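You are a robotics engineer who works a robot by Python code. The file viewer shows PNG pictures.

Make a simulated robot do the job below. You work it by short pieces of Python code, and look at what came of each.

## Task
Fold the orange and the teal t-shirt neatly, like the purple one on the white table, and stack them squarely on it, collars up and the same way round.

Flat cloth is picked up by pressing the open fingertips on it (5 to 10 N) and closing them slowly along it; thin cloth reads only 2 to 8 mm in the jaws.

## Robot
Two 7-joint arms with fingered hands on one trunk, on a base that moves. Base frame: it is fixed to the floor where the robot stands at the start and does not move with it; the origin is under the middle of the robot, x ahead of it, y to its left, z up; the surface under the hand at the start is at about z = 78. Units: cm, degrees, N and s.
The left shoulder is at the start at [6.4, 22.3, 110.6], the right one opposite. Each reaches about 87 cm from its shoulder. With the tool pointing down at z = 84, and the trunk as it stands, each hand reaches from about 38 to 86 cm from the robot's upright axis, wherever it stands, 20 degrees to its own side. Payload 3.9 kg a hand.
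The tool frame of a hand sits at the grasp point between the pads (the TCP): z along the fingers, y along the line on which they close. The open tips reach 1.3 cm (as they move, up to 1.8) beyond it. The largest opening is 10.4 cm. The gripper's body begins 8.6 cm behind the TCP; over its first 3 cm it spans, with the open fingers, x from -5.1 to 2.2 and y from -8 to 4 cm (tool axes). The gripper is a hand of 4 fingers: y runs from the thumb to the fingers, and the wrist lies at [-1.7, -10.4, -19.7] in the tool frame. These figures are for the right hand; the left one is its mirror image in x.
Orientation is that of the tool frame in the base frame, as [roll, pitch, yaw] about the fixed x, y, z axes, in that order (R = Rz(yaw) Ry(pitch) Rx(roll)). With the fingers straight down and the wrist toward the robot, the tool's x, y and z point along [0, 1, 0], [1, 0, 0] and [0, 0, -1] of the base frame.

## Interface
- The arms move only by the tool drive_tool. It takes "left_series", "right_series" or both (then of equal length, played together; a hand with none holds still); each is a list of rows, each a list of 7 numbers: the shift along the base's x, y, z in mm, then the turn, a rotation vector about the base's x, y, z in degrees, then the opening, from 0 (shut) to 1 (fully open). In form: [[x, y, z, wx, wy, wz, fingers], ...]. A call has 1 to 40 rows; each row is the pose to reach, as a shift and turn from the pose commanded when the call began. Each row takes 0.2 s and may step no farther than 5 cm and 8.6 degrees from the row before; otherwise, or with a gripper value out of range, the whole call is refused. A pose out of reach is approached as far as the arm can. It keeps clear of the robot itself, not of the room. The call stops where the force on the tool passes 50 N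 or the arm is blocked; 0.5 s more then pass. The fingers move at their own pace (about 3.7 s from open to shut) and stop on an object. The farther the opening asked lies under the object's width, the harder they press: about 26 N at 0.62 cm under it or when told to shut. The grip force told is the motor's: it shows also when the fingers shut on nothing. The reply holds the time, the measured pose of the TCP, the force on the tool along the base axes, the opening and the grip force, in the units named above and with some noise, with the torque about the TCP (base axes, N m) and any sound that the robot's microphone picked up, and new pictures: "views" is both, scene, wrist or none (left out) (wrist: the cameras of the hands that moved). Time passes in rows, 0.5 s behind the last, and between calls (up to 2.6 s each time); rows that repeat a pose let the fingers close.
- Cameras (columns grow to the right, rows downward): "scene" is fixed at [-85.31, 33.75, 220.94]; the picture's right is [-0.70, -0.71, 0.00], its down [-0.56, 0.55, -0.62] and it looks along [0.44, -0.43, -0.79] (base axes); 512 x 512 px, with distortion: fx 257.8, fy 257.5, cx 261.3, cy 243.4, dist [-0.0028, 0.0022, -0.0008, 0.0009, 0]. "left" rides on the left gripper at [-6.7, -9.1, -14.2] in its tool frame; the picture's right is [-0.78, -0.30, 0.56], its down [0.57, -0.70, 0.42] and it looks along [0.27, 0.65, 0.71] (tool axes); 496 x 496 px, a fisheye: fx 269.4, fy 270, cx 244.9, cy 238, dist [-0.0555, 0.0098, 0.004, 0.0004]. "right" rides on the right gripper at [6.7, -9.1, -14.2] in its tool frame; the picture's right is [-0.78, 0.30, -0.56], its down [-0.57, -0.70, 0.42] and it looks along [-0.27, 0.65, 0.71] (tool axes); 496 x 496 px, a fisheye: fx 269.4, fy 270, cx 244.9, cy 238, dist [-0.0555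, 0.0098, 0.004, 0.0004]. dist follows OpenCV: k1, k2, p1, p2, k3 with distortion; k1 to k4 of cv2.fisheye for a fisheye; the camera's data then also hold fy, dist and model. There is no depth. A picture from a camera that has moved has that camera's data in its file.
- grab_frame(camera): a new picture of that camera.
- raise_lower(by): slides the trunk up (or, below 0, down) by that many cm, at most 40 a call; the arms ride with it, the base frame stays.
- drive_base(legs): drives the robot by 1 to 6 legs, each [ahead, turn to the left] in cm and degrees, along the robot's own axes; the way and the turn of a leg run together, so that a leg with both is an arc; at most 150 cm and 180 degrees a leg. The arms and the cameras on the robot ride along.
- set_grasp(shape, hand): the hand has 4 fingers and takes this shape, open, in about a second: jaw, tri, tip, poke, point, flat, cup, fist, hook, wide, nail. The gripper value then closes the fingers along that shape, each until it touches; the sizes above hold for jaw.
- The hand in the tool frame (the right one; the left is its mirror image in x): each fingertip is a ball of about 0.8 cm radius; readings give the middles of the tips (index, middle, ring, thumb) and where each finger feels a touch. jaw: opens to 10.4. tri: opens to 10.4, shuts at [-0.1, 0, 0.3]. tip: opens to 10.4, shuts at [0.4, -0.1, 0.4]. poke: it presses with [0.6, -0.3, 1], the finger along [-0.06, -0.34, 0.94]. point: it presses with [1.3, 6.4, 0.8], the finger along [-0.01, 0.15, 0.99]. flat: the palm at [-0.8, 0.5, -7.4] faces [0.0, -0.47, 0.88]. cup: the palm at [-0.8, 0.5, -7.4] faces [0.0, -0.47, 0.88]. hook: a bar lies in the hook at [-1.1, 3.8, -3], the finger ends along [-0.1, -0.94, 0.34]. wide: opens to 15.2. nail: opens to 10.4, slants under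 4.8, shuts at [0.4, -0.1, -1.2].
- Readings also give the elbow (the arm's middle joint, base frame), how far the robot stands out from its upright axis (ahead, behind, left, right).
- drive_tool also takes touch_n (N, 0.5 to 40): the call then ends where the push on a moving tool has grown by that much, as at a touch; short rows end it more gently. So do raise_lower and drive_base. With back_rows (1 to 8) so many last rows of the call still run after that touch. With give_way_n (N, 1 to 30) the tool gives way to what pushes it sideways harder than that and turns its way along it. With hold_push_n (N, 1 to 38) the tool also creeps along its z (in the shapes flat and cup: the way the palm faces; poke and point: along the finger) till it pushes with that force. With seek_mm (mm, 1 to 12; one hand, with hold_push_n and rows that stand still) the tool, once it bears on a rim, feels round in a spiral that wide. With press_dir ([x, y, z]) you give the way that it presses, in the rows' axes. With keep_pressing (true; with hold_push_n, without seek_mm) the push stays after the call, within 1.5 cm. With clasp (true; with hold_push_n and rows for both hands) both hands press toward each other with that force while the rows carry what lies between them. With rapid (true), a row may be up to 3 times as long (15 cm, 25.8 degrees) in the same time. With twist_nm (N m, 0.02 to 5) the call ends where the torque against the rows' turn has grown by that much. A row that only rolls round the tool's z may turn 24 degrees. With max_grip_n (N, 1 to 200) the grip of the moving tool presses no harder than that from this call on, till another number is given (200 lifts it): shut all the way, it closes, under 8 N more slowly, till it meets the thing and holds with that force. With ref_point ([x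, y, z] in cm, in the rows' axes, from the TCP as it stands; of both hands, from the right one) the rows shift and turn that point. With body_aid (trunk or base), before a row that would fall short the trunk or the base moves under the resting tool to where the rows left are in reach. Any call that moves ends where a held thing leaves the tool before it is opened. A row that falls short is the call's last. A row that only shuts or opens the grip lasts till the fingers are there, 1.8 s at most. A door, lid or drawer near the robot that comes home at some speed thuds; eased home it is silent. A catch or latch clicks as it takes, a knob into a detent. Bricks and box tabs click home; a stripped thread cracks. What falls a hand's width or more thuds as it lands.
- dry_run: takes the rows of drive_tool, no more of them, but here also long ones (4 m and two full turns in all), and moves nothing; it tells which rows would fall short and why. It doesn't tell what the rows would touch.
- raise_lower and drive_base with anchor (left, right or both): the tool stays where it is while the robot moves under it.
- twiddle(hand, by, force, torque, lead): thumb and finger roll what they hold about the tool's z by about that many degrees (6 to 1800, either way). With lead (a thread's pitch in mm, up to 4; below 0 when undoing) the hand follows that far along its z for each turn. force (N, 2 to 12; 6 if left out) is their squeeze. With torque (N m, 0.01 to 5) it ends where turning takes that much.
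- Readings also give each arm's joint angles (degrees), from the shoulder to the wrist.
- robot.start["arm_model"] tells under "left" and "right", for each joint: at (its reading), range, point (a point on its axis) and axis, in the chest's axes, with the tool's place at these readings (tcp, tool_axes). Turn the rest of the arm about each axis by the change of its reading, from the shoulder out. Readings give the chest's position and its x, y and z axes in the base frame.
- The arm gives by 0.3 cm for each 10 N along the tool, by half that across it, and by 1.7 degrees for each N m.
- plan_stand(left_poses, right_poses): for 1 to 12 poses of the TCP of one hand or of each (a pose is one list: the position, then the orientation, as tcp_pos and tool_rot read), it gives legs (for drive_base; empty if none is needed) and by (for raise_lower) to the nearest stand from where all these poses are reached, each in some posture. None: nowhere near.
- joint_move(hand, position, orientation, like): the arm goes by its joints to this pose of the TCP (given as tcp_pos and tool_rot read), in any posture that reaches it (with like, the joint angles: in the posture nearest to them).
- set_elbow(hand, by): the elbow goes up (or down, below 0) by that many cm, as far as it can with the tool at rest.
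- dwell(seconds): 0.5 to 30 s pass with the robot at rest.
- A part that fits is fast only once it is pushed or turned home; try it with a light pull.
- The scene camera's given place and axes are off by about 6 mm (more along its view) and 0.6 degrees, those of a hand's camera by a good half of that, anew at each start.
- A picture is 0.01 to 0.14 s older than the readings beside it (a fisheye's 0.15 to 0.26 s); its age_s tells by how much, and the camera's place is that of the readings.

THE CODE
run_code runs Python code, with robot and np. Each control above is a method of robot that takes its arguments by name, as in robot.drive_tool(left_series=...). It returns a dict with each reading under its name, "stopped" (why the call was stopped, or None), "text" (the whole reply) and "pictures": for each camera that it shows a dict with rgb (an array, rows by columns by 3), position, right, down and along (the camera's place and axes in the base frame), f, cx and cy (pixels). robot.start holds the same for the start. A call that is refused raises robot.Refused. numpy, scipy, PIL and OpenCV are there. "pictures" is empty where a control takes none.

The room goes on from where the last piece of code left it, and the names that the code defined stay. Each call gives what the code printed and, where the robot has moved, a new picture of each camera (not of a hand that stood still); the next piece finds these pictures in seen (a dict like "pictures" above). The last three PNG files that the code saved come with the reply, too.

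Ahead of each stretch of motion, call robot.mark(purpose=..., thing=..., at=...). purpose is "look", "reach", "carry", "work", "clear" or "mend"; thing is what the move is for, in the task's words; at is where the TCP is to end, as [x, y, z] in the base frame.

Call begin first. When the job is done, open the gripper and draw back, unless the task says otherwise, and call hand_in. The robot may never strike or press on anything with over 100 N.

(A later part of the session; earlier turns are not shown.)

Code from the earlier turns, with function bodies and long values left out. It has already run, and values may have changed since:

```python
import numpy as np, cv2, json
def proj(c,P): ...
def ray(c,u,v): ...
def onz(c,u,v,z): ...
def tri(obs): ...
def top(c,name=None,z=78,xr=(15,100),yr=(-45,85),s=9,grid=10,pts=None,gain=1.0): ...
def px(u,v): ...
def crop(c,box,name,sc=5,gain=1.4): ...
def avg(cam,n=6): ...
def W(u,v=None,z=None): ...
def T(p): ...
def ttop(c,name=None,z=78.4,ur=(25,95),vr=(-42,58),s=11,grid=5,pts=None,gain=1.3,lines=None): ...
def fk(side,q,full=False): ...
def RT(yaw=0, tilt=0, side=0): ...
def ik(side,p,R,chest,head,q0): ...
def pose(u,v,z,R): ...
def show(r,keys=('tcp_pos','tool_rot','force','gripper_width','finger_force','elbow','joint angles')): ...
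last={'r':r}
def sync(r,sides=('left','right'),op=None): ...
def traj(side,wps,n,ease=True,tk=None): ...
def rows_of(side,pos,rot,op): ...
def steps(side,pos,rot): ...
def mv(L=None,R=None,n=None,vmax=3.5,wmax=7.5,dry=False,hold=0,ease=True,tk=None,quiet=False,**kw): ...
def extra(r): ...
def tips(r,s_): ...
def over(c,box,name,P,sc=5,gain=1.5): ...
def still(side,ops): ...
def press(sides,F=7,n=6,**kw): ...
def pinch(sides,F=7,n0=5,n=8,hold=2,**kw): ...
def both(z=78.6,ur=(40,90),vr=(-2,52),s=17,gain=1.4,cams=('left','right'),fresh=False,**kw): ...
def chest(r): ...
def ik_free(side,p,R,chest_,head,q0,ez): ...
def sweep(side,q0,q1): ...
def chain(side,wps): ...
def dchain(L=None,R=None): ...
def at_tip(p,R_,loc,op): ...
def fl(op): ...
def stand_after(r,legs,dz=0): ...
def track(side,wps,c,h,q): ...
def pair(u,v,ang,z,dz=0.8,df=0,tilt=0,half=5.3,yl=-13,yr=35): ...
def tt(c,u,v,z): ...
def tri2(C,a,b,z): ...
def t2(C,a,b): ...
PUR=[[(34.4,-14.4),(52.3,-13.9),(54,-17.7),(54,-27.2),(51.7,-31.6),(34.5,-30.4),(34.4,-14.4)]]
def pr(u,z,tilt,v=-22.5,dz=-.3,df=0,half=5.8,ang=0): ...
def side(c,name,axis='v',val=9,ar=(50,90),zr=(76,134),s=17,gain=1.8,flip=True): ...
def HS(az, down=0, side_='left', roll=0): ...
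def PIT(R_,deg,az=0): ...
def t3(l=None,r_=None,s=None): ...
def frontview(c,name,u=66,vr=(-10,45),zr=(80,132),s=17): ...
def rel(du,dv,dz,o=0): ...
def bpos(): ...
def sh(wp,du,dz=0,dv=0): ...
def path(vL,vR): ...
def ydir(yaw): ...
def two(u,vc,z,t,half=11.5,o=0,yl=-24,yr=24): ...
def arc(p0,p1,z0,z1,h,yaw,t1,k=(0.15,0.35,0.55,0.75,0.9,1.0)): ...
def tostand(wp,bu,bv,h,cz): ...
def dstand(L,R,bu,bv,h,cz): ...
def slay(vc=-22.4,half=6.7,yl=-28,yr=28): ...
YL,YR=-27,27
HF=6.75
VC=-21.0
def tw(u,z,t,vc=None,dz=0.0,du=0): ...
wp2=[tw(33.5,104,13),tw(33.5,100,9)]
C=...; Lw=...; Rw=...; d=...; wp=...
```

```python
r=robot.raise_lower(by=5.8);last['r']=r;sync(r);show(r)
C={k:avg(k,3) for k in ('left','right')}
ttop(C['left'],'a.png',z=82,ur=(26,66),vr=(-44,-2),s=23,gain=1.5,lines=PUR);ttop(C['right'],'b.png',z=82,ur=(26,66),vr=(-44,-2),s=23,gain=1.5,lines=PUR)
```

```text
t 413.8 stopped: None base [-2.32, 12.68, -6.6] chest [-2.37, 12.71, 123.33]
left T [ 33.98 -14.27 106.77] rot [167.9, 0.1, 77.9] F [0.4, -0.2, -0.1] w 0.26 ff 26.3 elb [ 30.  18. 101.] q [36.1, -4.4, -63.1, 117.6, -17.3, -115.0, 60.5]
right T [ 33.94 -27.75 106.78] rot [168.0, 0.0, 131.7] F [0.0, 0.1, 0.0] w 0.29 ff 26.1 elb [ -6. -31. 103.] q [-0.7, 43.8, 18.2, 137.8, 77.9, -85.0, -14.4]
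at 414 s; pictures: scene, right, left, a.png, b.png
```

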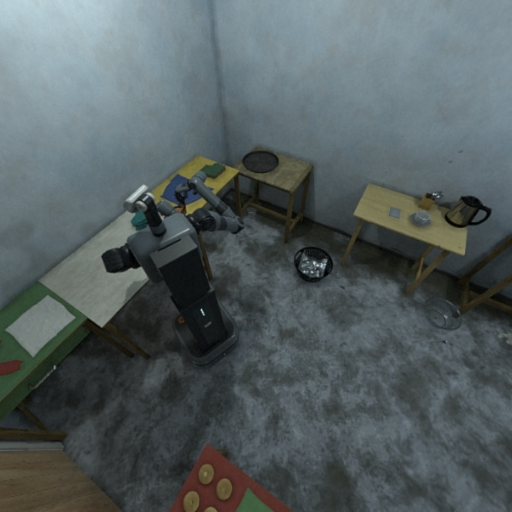

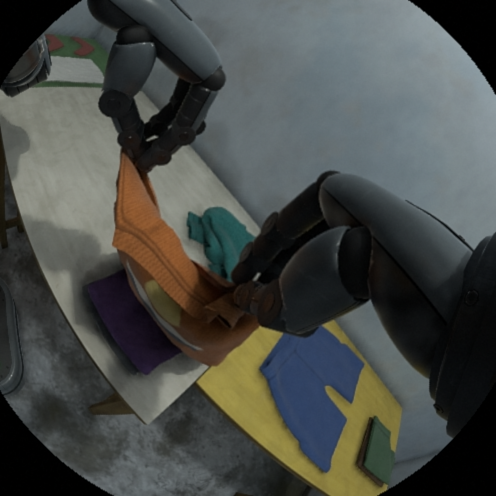

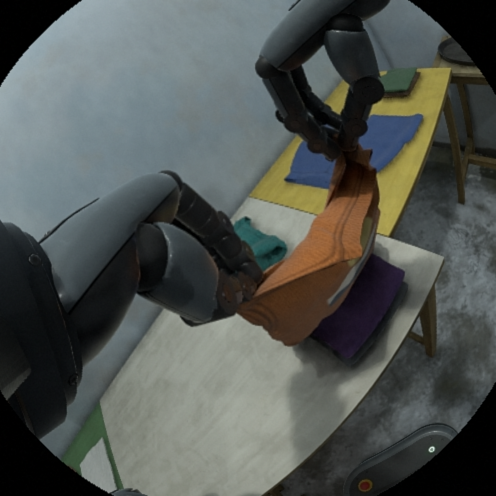

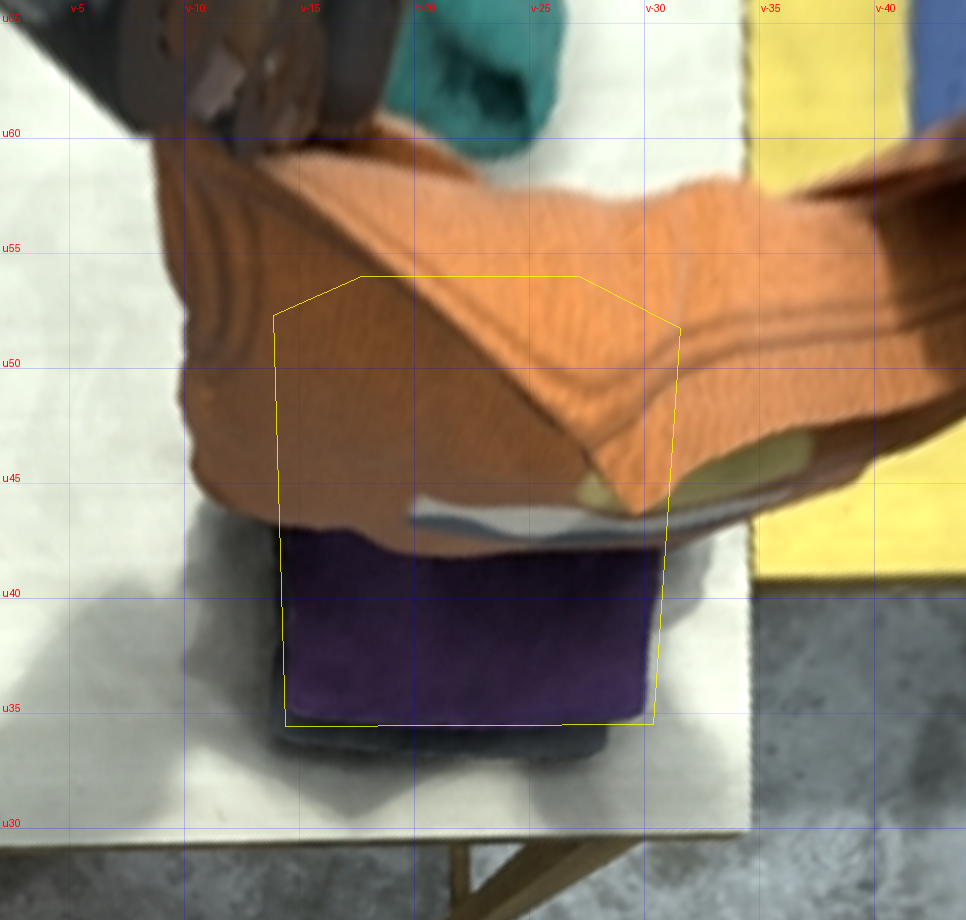

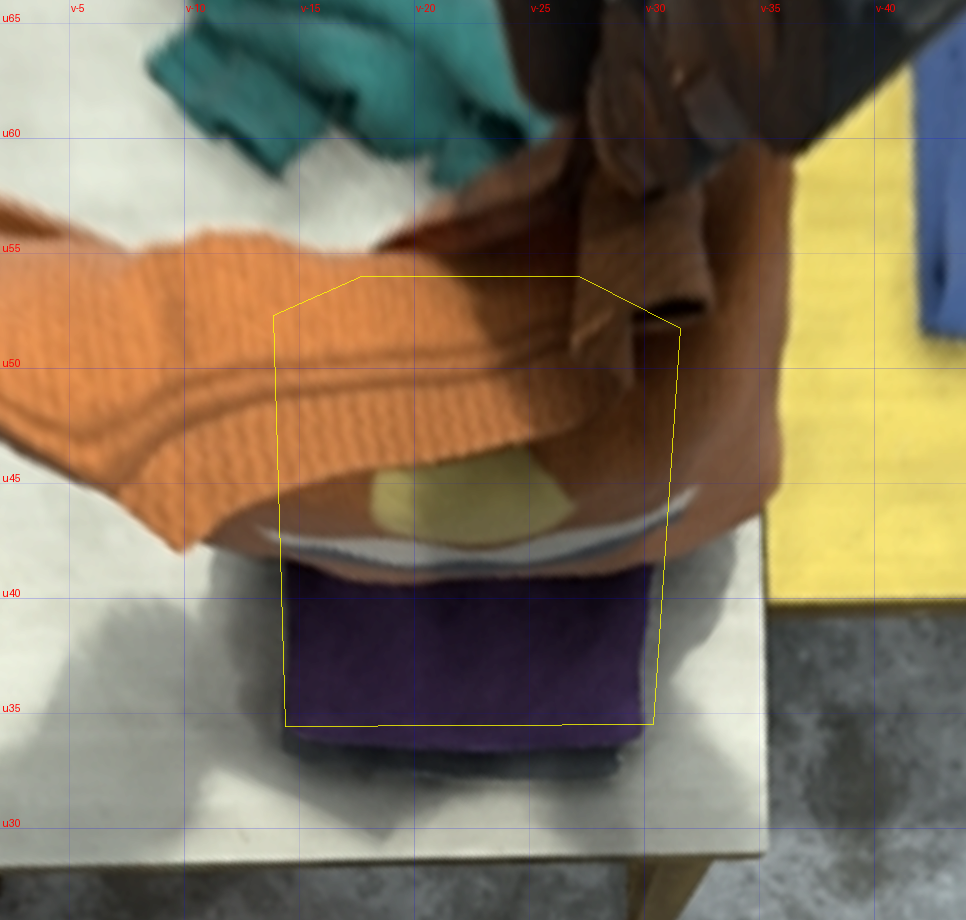

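```python
r=robot.raise_lower(by=-7.5);last['r']=r;sync(r);show(r)
C={k:avg(k,3) for k in ('left','right')}
ttop(C['left'],'a.png',z=82,ur=(26,66),vr=(-44,-2),s=23,gain=1.5,lines=PUR);ttop(C['right'],'b.png',z=82,ur=(26,66),vr=(-44,-2),s=23,gain=1.5,lines=PUR)
```

```text
t 415.9 stopped: None base [-2.32, 12.68, -6.6] chest [-2.41, 12.72, 115.86]
left T [ 33.96 -14.24  99.43] rot [167.8, 0.2, 77.8] F [0.4, -0.2, -0.1] w 0.26 ff 26.1 elb [30. 18. 93.] q [36.2, -4.4, -63.0, 117.7, -17.3, -115.1, 60.4]
right T [ 33.92 -27.68  99.34] rot [168.0, 0.1, 131.7] F [0.5, 0.3, 0.4] w 0.29 ff 26.5 elb [ -6. -31.  96.] q [-0.7, 43.8, 18.2, 137.8, 77.9, -85.1, -14.4]
at 417 s; pictures: scene, right, left, a.png, b.png
```

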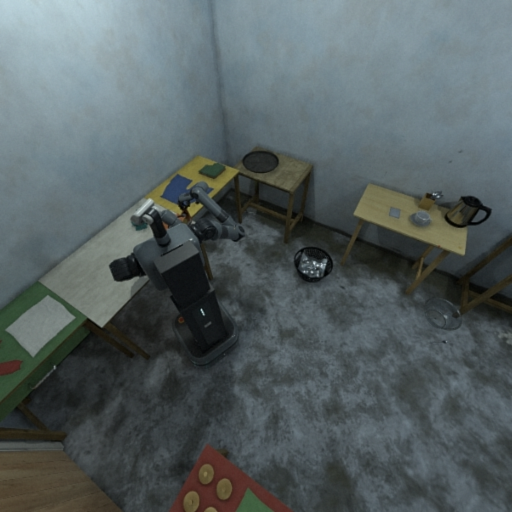

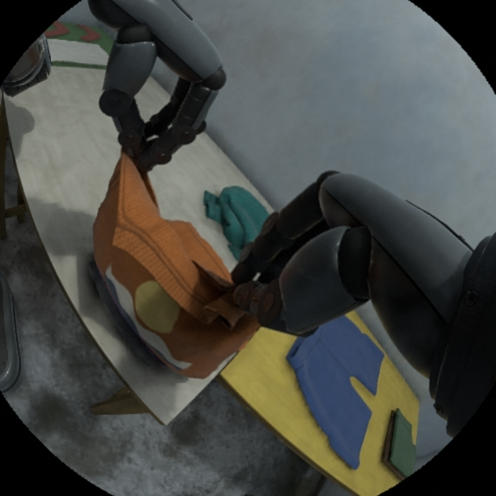

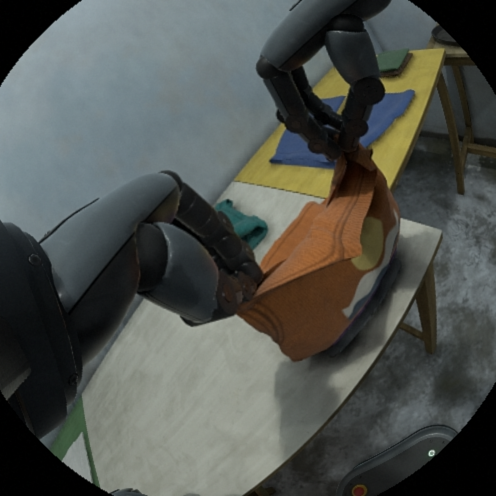

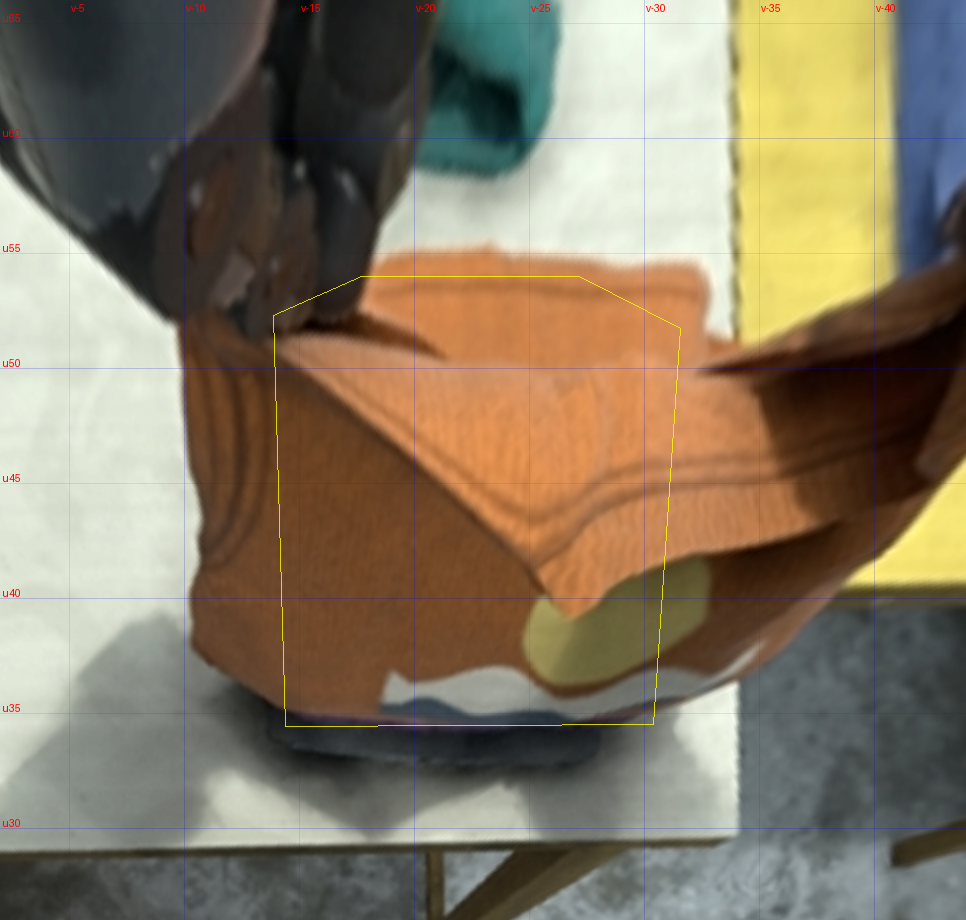

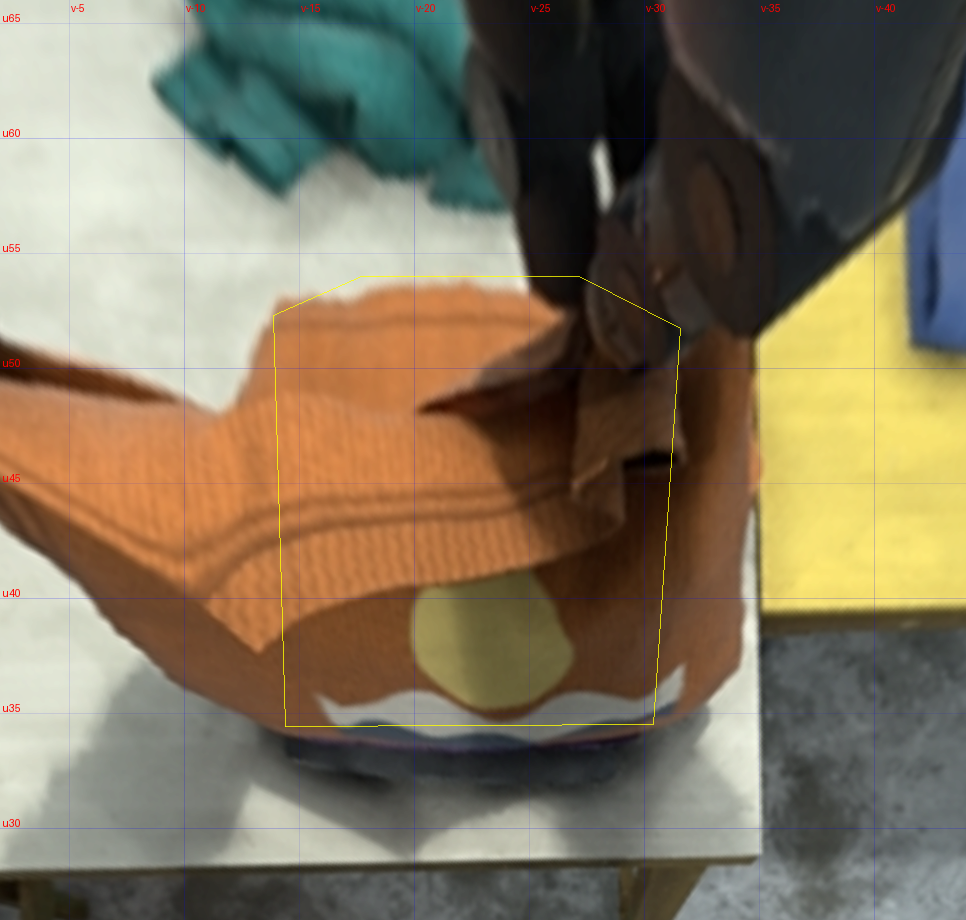

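```python
def tw2(u,vc,z,t,dz=0.0,du=0,o=0): return (u,vc+HF,z,RT(YL,t),o),(u+du,vc-HF,z+dz,RT(YR,t),o)
def LR(wp): return [w[0] for w in wp],[w[1] for w in wp]
up=[tw2(42,-21,108,24),tw2(51,-20,119,40),tw2(57,-6,121,42),tw2(66,8,116,40)]
lay=[tw2(67,8,113.5,38),tw2(62,8,110.3,32),tw2(55,8,103.5,22),tw2(50.5,8,97.5,12)]
fin=[tw2(54,8,94.5,2),tw2(61,8,89,-10),tw2(67.5,8,82,-18),tw2(71,8,82,-18)]
dchain(*LR(up+lay+fin))
d=mv(*LR(up),dry=True,vmax=3)
```

```text
["left hand would fall short: row 7, 8 (row 7: the arm would meet the robot's body; short by 0.7 cm and 1.0 degrees; another posture of the arm reaches the last pose; with body_aid the robot looks for a place from which the rows are in reach)", 'right hand would fall short: row 11, 12 (row 11: the arm is stretched; short by 1.2 cm and 1.0 degrees; no clear posture reaches the last pose from here; it does with the base 10.0 cm ahead and 0.0 to the left and the trunk moved by -15.0; with body_aid the robot looks for a place from which the rows are in reach)']
rows 30 [[3.0, 2.7], [3.0, 2.7]] every row is in reach
left fingertips at the last pose, as now bent (base frame): [[60.5, 30.5, 116.0], [61.3, 32.1, 116.3], [60.9, 34.2, 116.2], [60.0, 31.4, 116.0]]
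right fingertips at the last pose, as now bent (base frame): [[63.7, 19.4, 116.2], [65.0, 18.0, 116.3], [65.8, 16.2, 116.1], [63.3, 18.0, 115.6]]
at 417 s; pictures: scene
```

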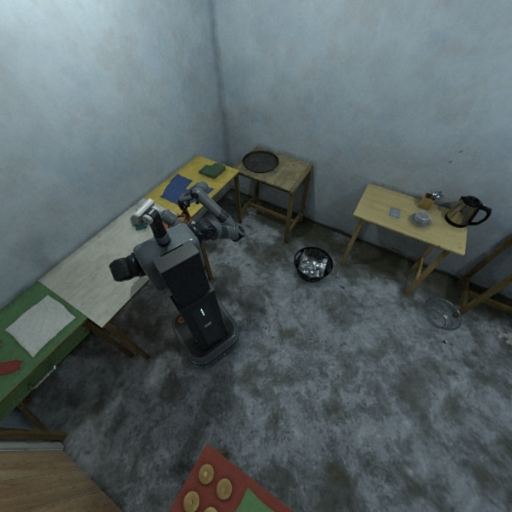

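```python
up=[tw2(42,-21,108,24),tw2(50,-20.5,117,38),tw2(53,-19,122,42)]
print(dstand(*LR([tw2(66,10,116,40)]+sh2 ),2,13,0,115.9) if False else '')
def S(vc): return [tw2(66,vc,116,40),tw2(67,vc,113.5,38),tw2(62,vc,110.3,32),tw2(55,vc,103.5,22),tw2(50.5,vc,97.5,12),tw2(54,vc,94.5,2),tw2(61,vc,89,-10),tw2(67.5,vc,82,-18),tw2(71,vc,82,-18)]
for st in ((1,13,0,115.9),(3,12.6,-2,115.9)): print(st,dstand(*LR(S(11)),*st))
robot.mark(purpose="mend",thing="orange t-shirt",at=list(W(66,17.7,116)))
r=mv(*LR(up),vmax=2.4)
r=robot.drive_base(legs=[[2,20.5]]);last['r']=r;sync(r);print(bpos());show(r)
C={k:avg(k,2) for k in ('left','right')}
```

```text
(1, 13, 0, 115.9) ['every row is in reach']
(3, 12.6, -2, 115.9) ['every row is in reach']
t 421.4 stopped: None base [-2.32, 12.68, -6.6] chest [-2.37, 12.72, 115.94]
left T [ 53.05 -12.26 121.87] rot [138.2, 0.2, 78.0] F [0.2, 0.1, 0.0] w 0.26 ff 26.5 elb [ 43.  22. 106.] q [61.9, 18.9, -41.6, 117.1, -4.9, -96.4, 55.2]
right T [ 53.02 -25.83 121.99] rot [138.2, -0.1, 132.0] F [0.3, -0.1, 0.2] w 0.29 ff 26.5 elb [ 13. -33. 103.] q [41.3, 39.9, 6.4, 111.6, 76.3, -69.4, -8.0]
(array([ 3. , 12.4]), np.float64(-1.1), 115.93)
t 423.6 stopped: None base [-0.27, 12.76, 13.8] chest [-0.3, 12.89, 115.93]
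left T [ 60.6    7.41 121.85] rot [138.2, -0.1, 98.8] F [0.0, 0.2, 0.1] w 0.26 ff 26.4 elb [ 39.  36. 106.] q [61.9, 18.9, -41.6, 117.2, -5.0, -96.5, 55.0]
right T [ 65.47  -5.3  121.96] rot [138.2, -0.1, 152.6] F [0.3, 0.2, -0.3] w 0.29 ff 25.6 elb [ 30. -26. 103.] q [41.3, 39.9, 6.3, 111.5, 76.3, -69.3, -8.0]
at 426 s; pictures: scene, right, left
```

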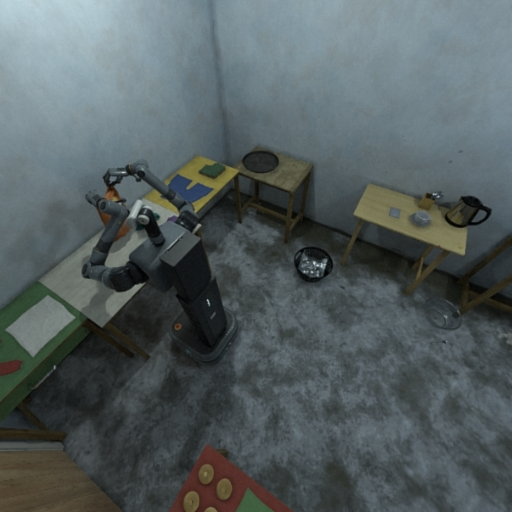

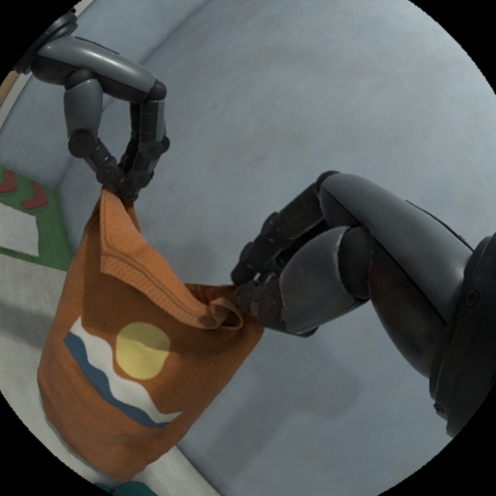

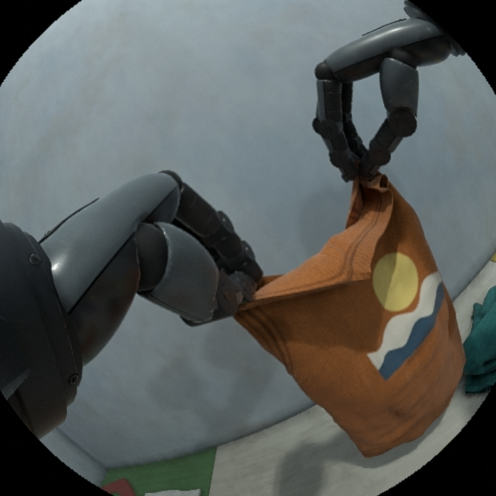

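```python
wp=[tw2(66,10,118,41),tw2(68,12,113.8,38),tw2(63,12,110.3,31),tw2(55.5,12,103.5,20),tw2(51,12,96.5,8)]
d=mv(*LR(wp),dry=True,vmax=2)
if 'every row' in d['text']:
    r=mv(*LR(wp),vmax=2,hold=2)
    C=both(z=79,ur=(40,82),vr=(-10,34),s=22)
```

```text
rows 33 [[2.0, 3.3], [2.0, 3.2]] every row is in reach
left fingertips at the last pose, as now bent (base frame): [[44.9, 30.3, 96.3], [45.7, 32.0, 96.3], [45.4, 34.0, 96.6], [44.4, 31.3, 96.6]]
right fingertips at the last pose, as now bent (base frame): [[48.0, 19.3, 96.2], [49.3, 18.0, 96.2], [50.1, 16.1, 96.5], [47.5, 17.9, 96.3]]
t 434.1 stopped: None base [-0.27, 12.76, 13.8] chest [-0.36, 12.84, 115.96]
left T [50.99 18.73 96.53] rot [172.1, 0.0, 77.9] F [-0.1, -0.4, 0.2] w 0.23 ff 25.7 elb [24. 51. 96.] q [22.5, 40.6, -33.6, 140.5, 26.5, -86.3, 38.0]
right T [50.93  5.25 96.52] rot [172.0, 0.0, 132.2] F [0.2, 0.2, 0.4] w 0.29 ff 25.6 elb [ 22. -24.  94.] q [21.0, 34.6, -31.8, 139.1, 25.2, -88.2, 31.9]
at 434 s; pictures: scene, right, left, a.png, b.png
```

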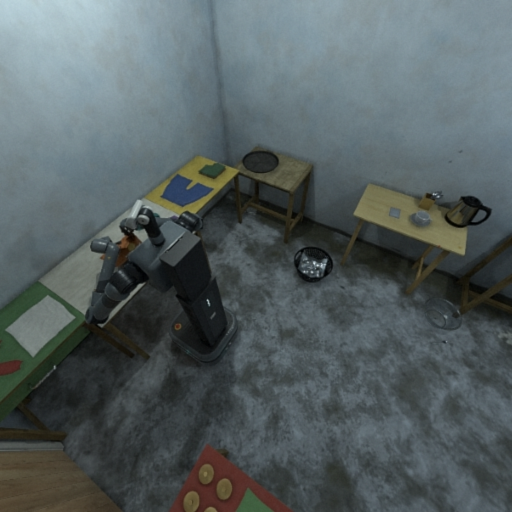

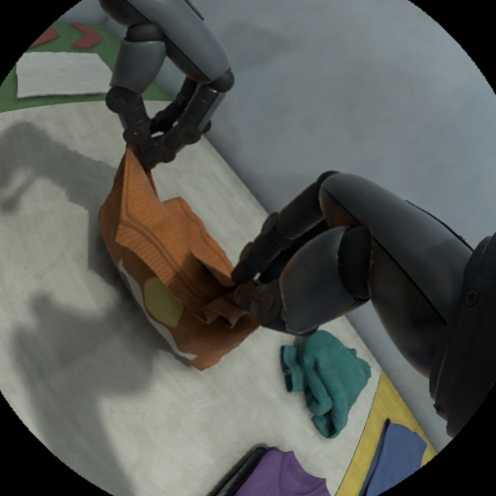

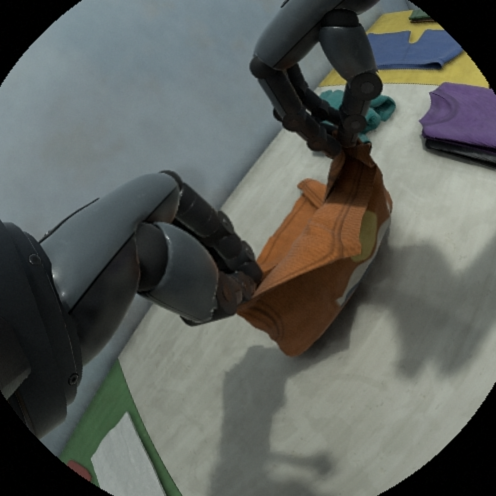

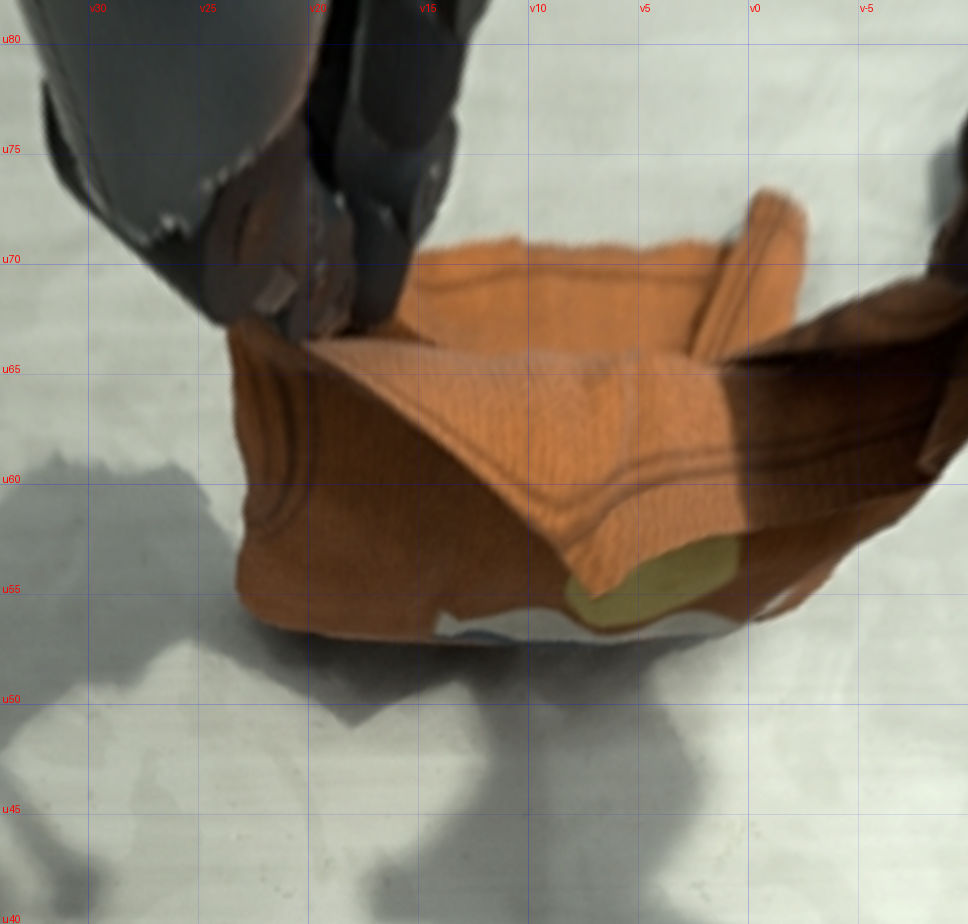

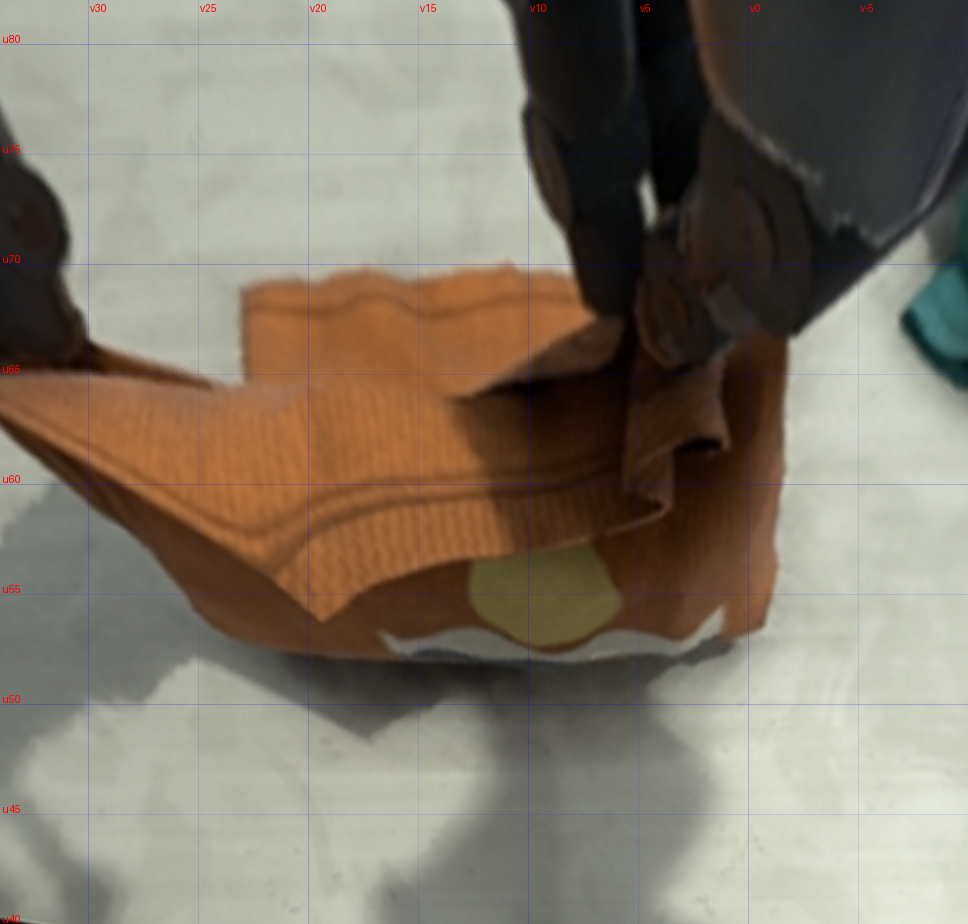

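```python
A=[tw2(45,12,90,5),tw2(38,12,80.3,0)]
Lc=[(68,21.5,79.7,RT(-80,0),0),(68,17,84,RT(-80,0),0),(68,13,81,RT(-80,-10),0)]
Rc=[(68,0,79.2,RT(80,0),0),(68,3,84,RT(80,0),0),(68,6,81,RT(80,-10),0)]
H=[tw2(37.5,12,79.7,0),tw2(42,12,90,0),tw2(52,12,94.5,-3),tw2(61,12,89,-10),tw2(67,12,82,-18),tw2(70,12,82,-18)]
for st in ((-2,12.4,-1,115.9),(-2,12.4,-1,111),(-2,12.4,-1,107),(-4,12.4,-1,107),(-4,12.4,-1,111),(1,12.4,-1,111)):
    print(st);print('  lay',dstand(*LR(A),*st));print('  corners',dstand(Lc,Rc,*st));print('  half',dstand(*LR(H),*st))
```

```text
(-2, 12.4, -1, 115.9)
  lay ['every row is in reach']
  corners ['every row is in reach']
  half ['every row is in reach']
(-2, 12.4, -1, 111)
  lay ['every row is in reach']
  corners ['every row is in reach']
  half ['every row is in reach']
(-2, 12.4, -1, 107)
  lay ['every row is in reach']
  corners ['every row is in reach']
  half ['every row is in reach']
(-4, 12.4, -1, 107)
  lay ['every row is in reach']
  corners ['left hand would fall short: row 3 (row 3: the arm is stretched; short by 1.2 cm and 2.0 degrees; no clear posture reaches the last pose from here; it ']
  half ['every row is in reach']
(-4, 12.4, -1, 111)
  lay ['every row is in reach']
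  corners ['left hand would fall short: row 3 (row 3: the arm is stretched; short by 2.3 cm and 5.0 degrees; no clear posture reaches the last pose from here; it ', 'right hand would fall short: row 3 (row 3: the arm is stretched; short by 1.9 cm and 4.0 degrees; the last pose is in reach with the trunk moved by -5']
  half ['every row is in reach']
(1, 12.4, -1, 111)
  lay ['every row is in reach']
  corners ['every row is in reach']
  half ['every row is in reach']
at 434 s; pictures: scene
```

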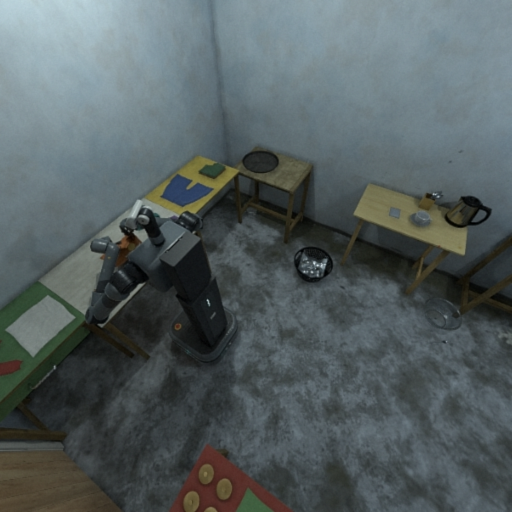

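```python
st=(3,12.4,-1.1,115.9)
ok=dstand(*LR(A),*st);print(ok,dstand(*LR(H),*st))
if 'every row' not in ok[0]:
    r=robot.drive_base(legs=[[-3.5,0]]);last['r']=r;sync(r);print(bpos())
wp=[tw2(44,12,89,4,dz=-0.3),tw2(38.6,12,82.6,0,dz=-0.5),tw2(37.3,12,81.2,0,dz=-0.6)]
d=mv(*LR(wp),dry=True,vmax=2)
if 'every row' in d['text']:
    r=mv(*LR(wp),vmax=2,hold=1)
    C=both(z=79,ur=(28,76),vr=(-10,34),s=21)
```

```text
['every row is in reach'] ['every row is in reach']
rows 20 [[1.9, 0.8], [1.9, 0.8]] every row is in reach
left fingertips at the last pose, as now bent (base frame): [[31.6, 26.8, 81.0], [32.5, 28.5, 80.8], [32.2, 30.5, 81.2], [31.3, 27.7, 81.3]]
right fingertips at the last pose, as now bent (base frame): [[34.7, 15.8, 80.2], [36.1, 14.4, 80.2], [36.9, 12.6, 80.5], [34.3, 14.3, 80.5]]
t 438.7 stopped: None base [-0.27, 12.76, 13.8] chest [-0.37, 12.84, 115.94]
left T [37.24 18.73 81.29] rot [180.0, 0.2, 77.9] F [0.0, -0.1, 0.2] w 0.23 ff 26.2 elb [ 3. 45. 90.] q [-18.4, 25.5, -46.0, 142.8, -8.2, -77.0, 20.5]
right T [37.24  5.21 80.66] rot [179.8, 0.2, 132.1] F [0.5, 0.1, 0.5] w 0.29 ff 26.6 elb [  4. -23.  91.] q [-14.2, 32.2, -47.6, 142.5, -5.0, -74.7, 25.3]
at 439 s; pictures: scene, right, left, a.png, b.png
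```

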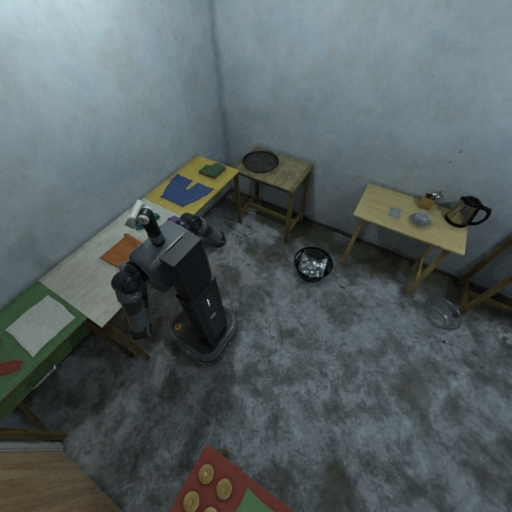

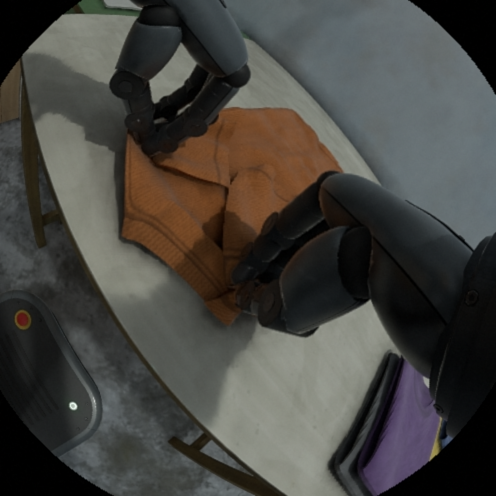

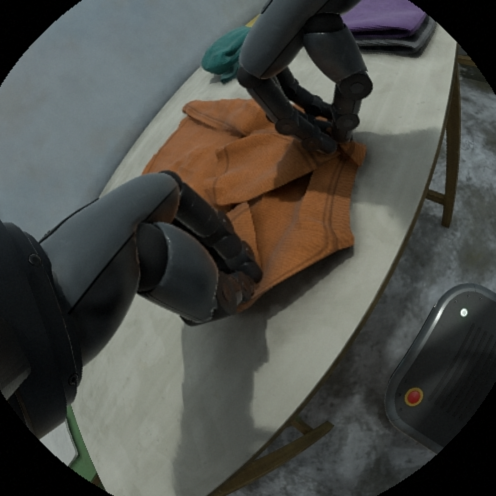

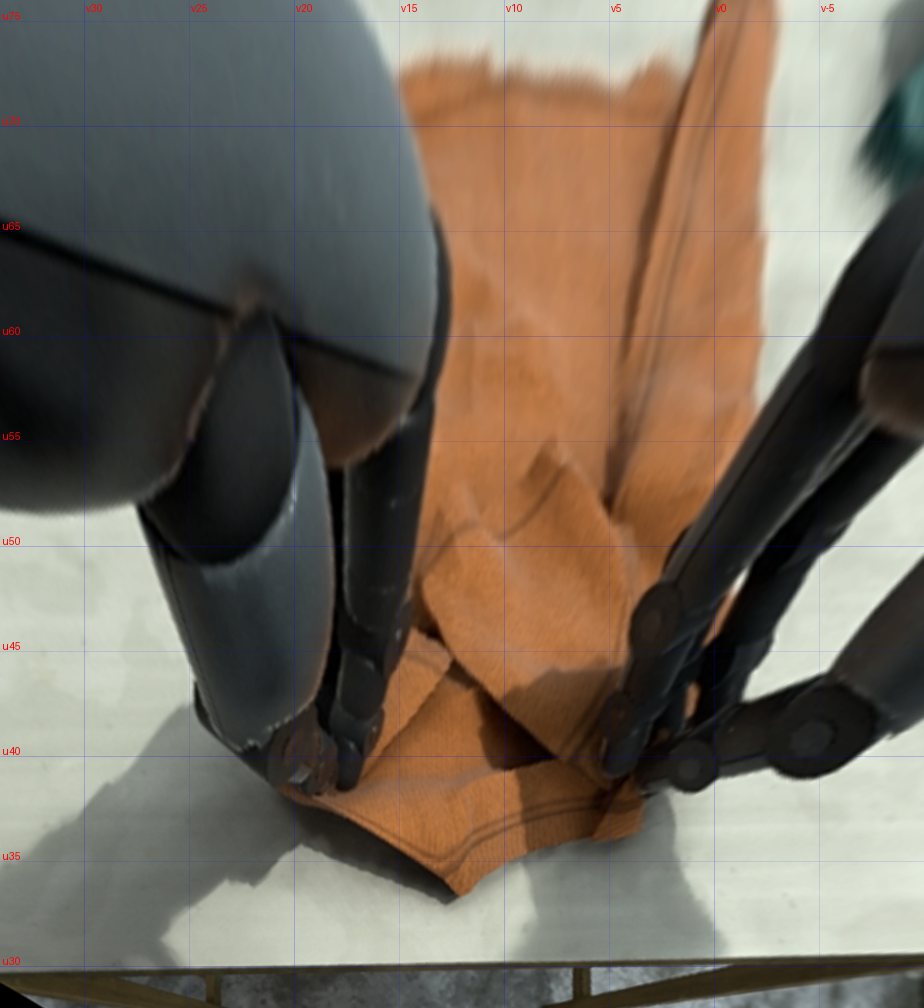

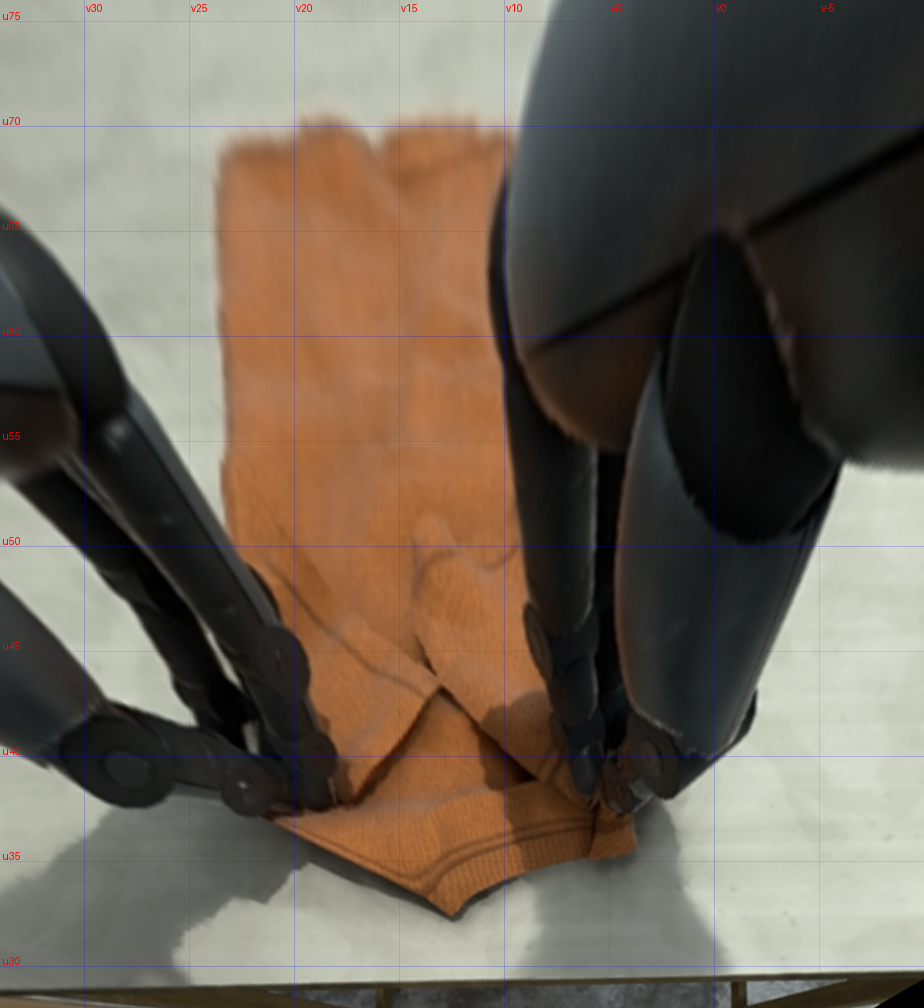

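```python
robot.mark(purpose="clear",thing="orange t-shirt",at=list(W(50,28,95)))
a=np.array([37.2,18.75])-0.8*ydir(YL);b=np.array([37.2,5.25])-0.8*ydir(YR)
r=mv([(37.2,18.75,80.6,RT(YL,0),0.8),(a[0],a[1],80.5,RT(YL,0),3.2)],[(37.2,5.25,80.0,RT(YR,0),0.8),(b[0],b[1],79.9,RT(YR,0),3.2)],n=7,hold=3,quiet=True)
Lw=[(a[0]+1,a[1],85,RT(YL,0),3.2),(45,25,92,RT(-35,-6),3.0),(50,28,95,RT(-40,-12),2.7)]
Rw=[(b[0]+1,b[1],84.5,RT(YR,0),3.2),(45,-1,92,RT(35,-6),3.0),(50,-4,95,RT(40,-12),2.7)]
d=mv(Lw,Rw,dry=True)
if 'every row' in d['text']:
    r=mv(Lw,Rw)
    C=both(z=79,ur=(28,76),vr=(-10,34),s=21)
```

```text
rows 17 [[3.3, 2.2], [3.3, 2.2]] left hand would fall short: row 2, 3, 4, 5, 6, 7, 8, 9, 10, 11, 12, 13, 14, 15, 16, 17 (row 2: the arm would meet the robot's body; short by 0.5 cm and 0.0 degrees; another posture of the arm reaches the last pose; with body_aid the robot looks for a place from which the rows are in reach)
right hand would fall short: row 4, 5, 6, 7, 8, 9, 10, 11, 12, 13, 14, 15, 16, 17 (row 4: the arm would meet the robot's body; short by 0.8 cm and 0.0 degrees; another posture of the arm reaches the last pose; with body_aid the robot looks for a place from which the rows are in reach)
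left fingertips at the last pose, as now bent (base frame): [[42.3, 38.4, 94.4], [43.2, 40.0, 94.3], [44.0, 41.9, 94.7], [39.6, 40.4, 95.3]]
right fingertips at the last pose, as now bent (base frame): [[49.8, 11.3, 94.1], [51.5, 10.2, 94.2], [53.2, 9.0, 94.5], [47.8, 6.9, 95.2]]
at 442 s; pictures: scene, right, left
```

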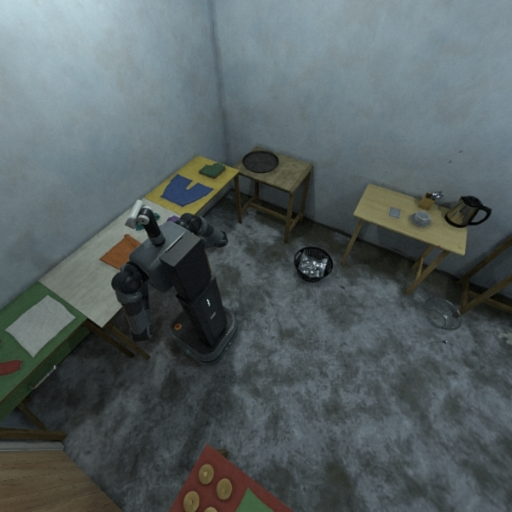

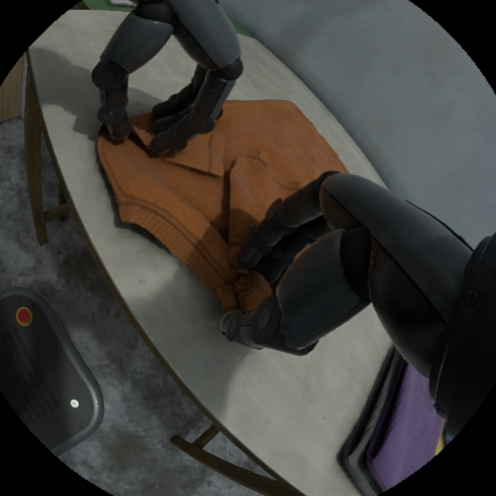

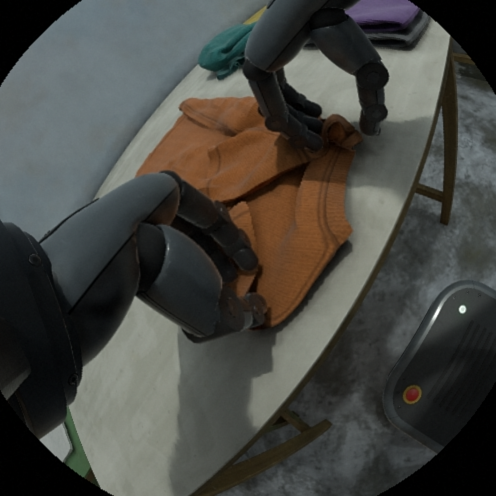

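```python
Lw=[(a[0]+1.2,a[1]+0.5,83,RT(YL,5),3.2),(44,23,87,RT(-30,5),3.0),(50,27,92,RT(-36,-4),3.0),(53,29,95,RT(-40,-14),2.7)]
Rw=[(b[0]+1.2,b[1]-0.5,83,RT(YR,5),3.2),(44,1,87,RT(30,5),3.0),(50,-3,92,RT(36,-4),3.0),(53,-5,95,RT(40,-14),2.7)]
d=mv(Lw,Rw,dry=True)
if 'every row' in d['text']:
    r=mv(Lw,Rw)
    C=both(z=79,ur=(28,76),vr=(-10,34),s=21)
```

```text
rows 14 [[3.4, 3.9], [3.4, 3.9]] left hand would fall short: row 2, 3, 4, 5, 6, 7, 8, 9, 10, 11, 12, 13 (row 2: the arm would meet the robot's body; short by 0.7 cm and 2.0 degrees; another posture of the arm reaches the last pose; with body_aid the robot looks for a place from which the rows are in reach)
right hand would fall short: row 3, 4, 5, 6, 7, 8, 9, 10, 11, 12, 13, 14 (row 3: the arm would meet the robot's body; short by 1.0 cm and 1.0 degrees; another posture of the arm reaches the last pose; with body_aid the robot looks for a place from which the rows are in reach)
left fingertips at the last pose, as now bent (base frame): [[44.9, 40.1, 94.3], [45.8, 41.8, 94.2], [46.3, 43.8, 94.7], [42.0, 42.4, 95.3]]
right fingertips at the last pose, as now bent (base frame): [[52.9, 11.1, 94.0], [54.6, 9.9, 94.1], [56.4, 8.8, 94.4], [51.0, 6.7, 95.3]]
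at 442 s; pictures: scene
```

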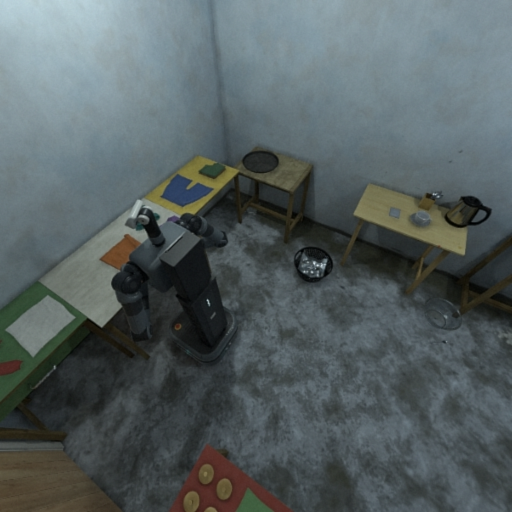

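```python
Lw=[(a[0]+1.0,a[1],83,RT(YL,-6),3.2),(44,20.5,87,RT(-29,-9),3.0),(51,25,92,RT(-34,-12),3.0),(54,29,95,RT(-40,-14),2.7)]
Rw=[(b[0]+1.0,b[1],83,RT(YR,-6),3.2),(44,3.5,87,RT(29,-9),3.0),(51,-1,92,RT(34,-12),3.0),(54,-5,95,RT(40,-14),2.7)]
d=mv(Lw,Rw,dry=True)
if 'every row' in d['text']:
    r=mv(Lw,Rw)
    C=both(z=79,ur=(28,76),vr=(-10,34),s=21)
```

```text
rows 16 [[3.3, 1.9], [3.3, 1.9]] every row is in reach
left fingertips at the last pose, as now bent (base frame): [[45.8, 40.4, 94.3], [46.7, 42.1, 94.2], [47.3, 44.0, 94.7], [43.0, 42.6, 95.3]]
right fingertips at the last pose, as now bent (base frame): [[53.9, 11.3, 94.0], [55.6, 10.2, 94.1], [57.3, 9.0, 94.4], [51.9, 6.9, 95.3]]
t 445.5 stopped: None base [-0.27, 12.76, 13.8] chest [-0.37, 12.83, 115.88]
left T [53.97 28.94 95.01] rot [-166.1, 0.1, 64.7] F [-0.1, 0.0, 0.2] w 2.9 ff 0.0 elb [27. 50. 97.] q [27.4, 37.4, -15.8, 123.5, 52.8, -104.5, 9.0]
right T [53.95 -4.94 95.04] rot [-166.1, 0.1, 144.8] F [0.4, 0.3, 0.3] w 2.9 ff 0.0 elb [ 26. -27.  98.] q [29.8, 40.5, -18.7, 122.4, 55.8, -101.5, 9.7]
at 446 s; pictures: scene, right, left, a.png, b.png
```

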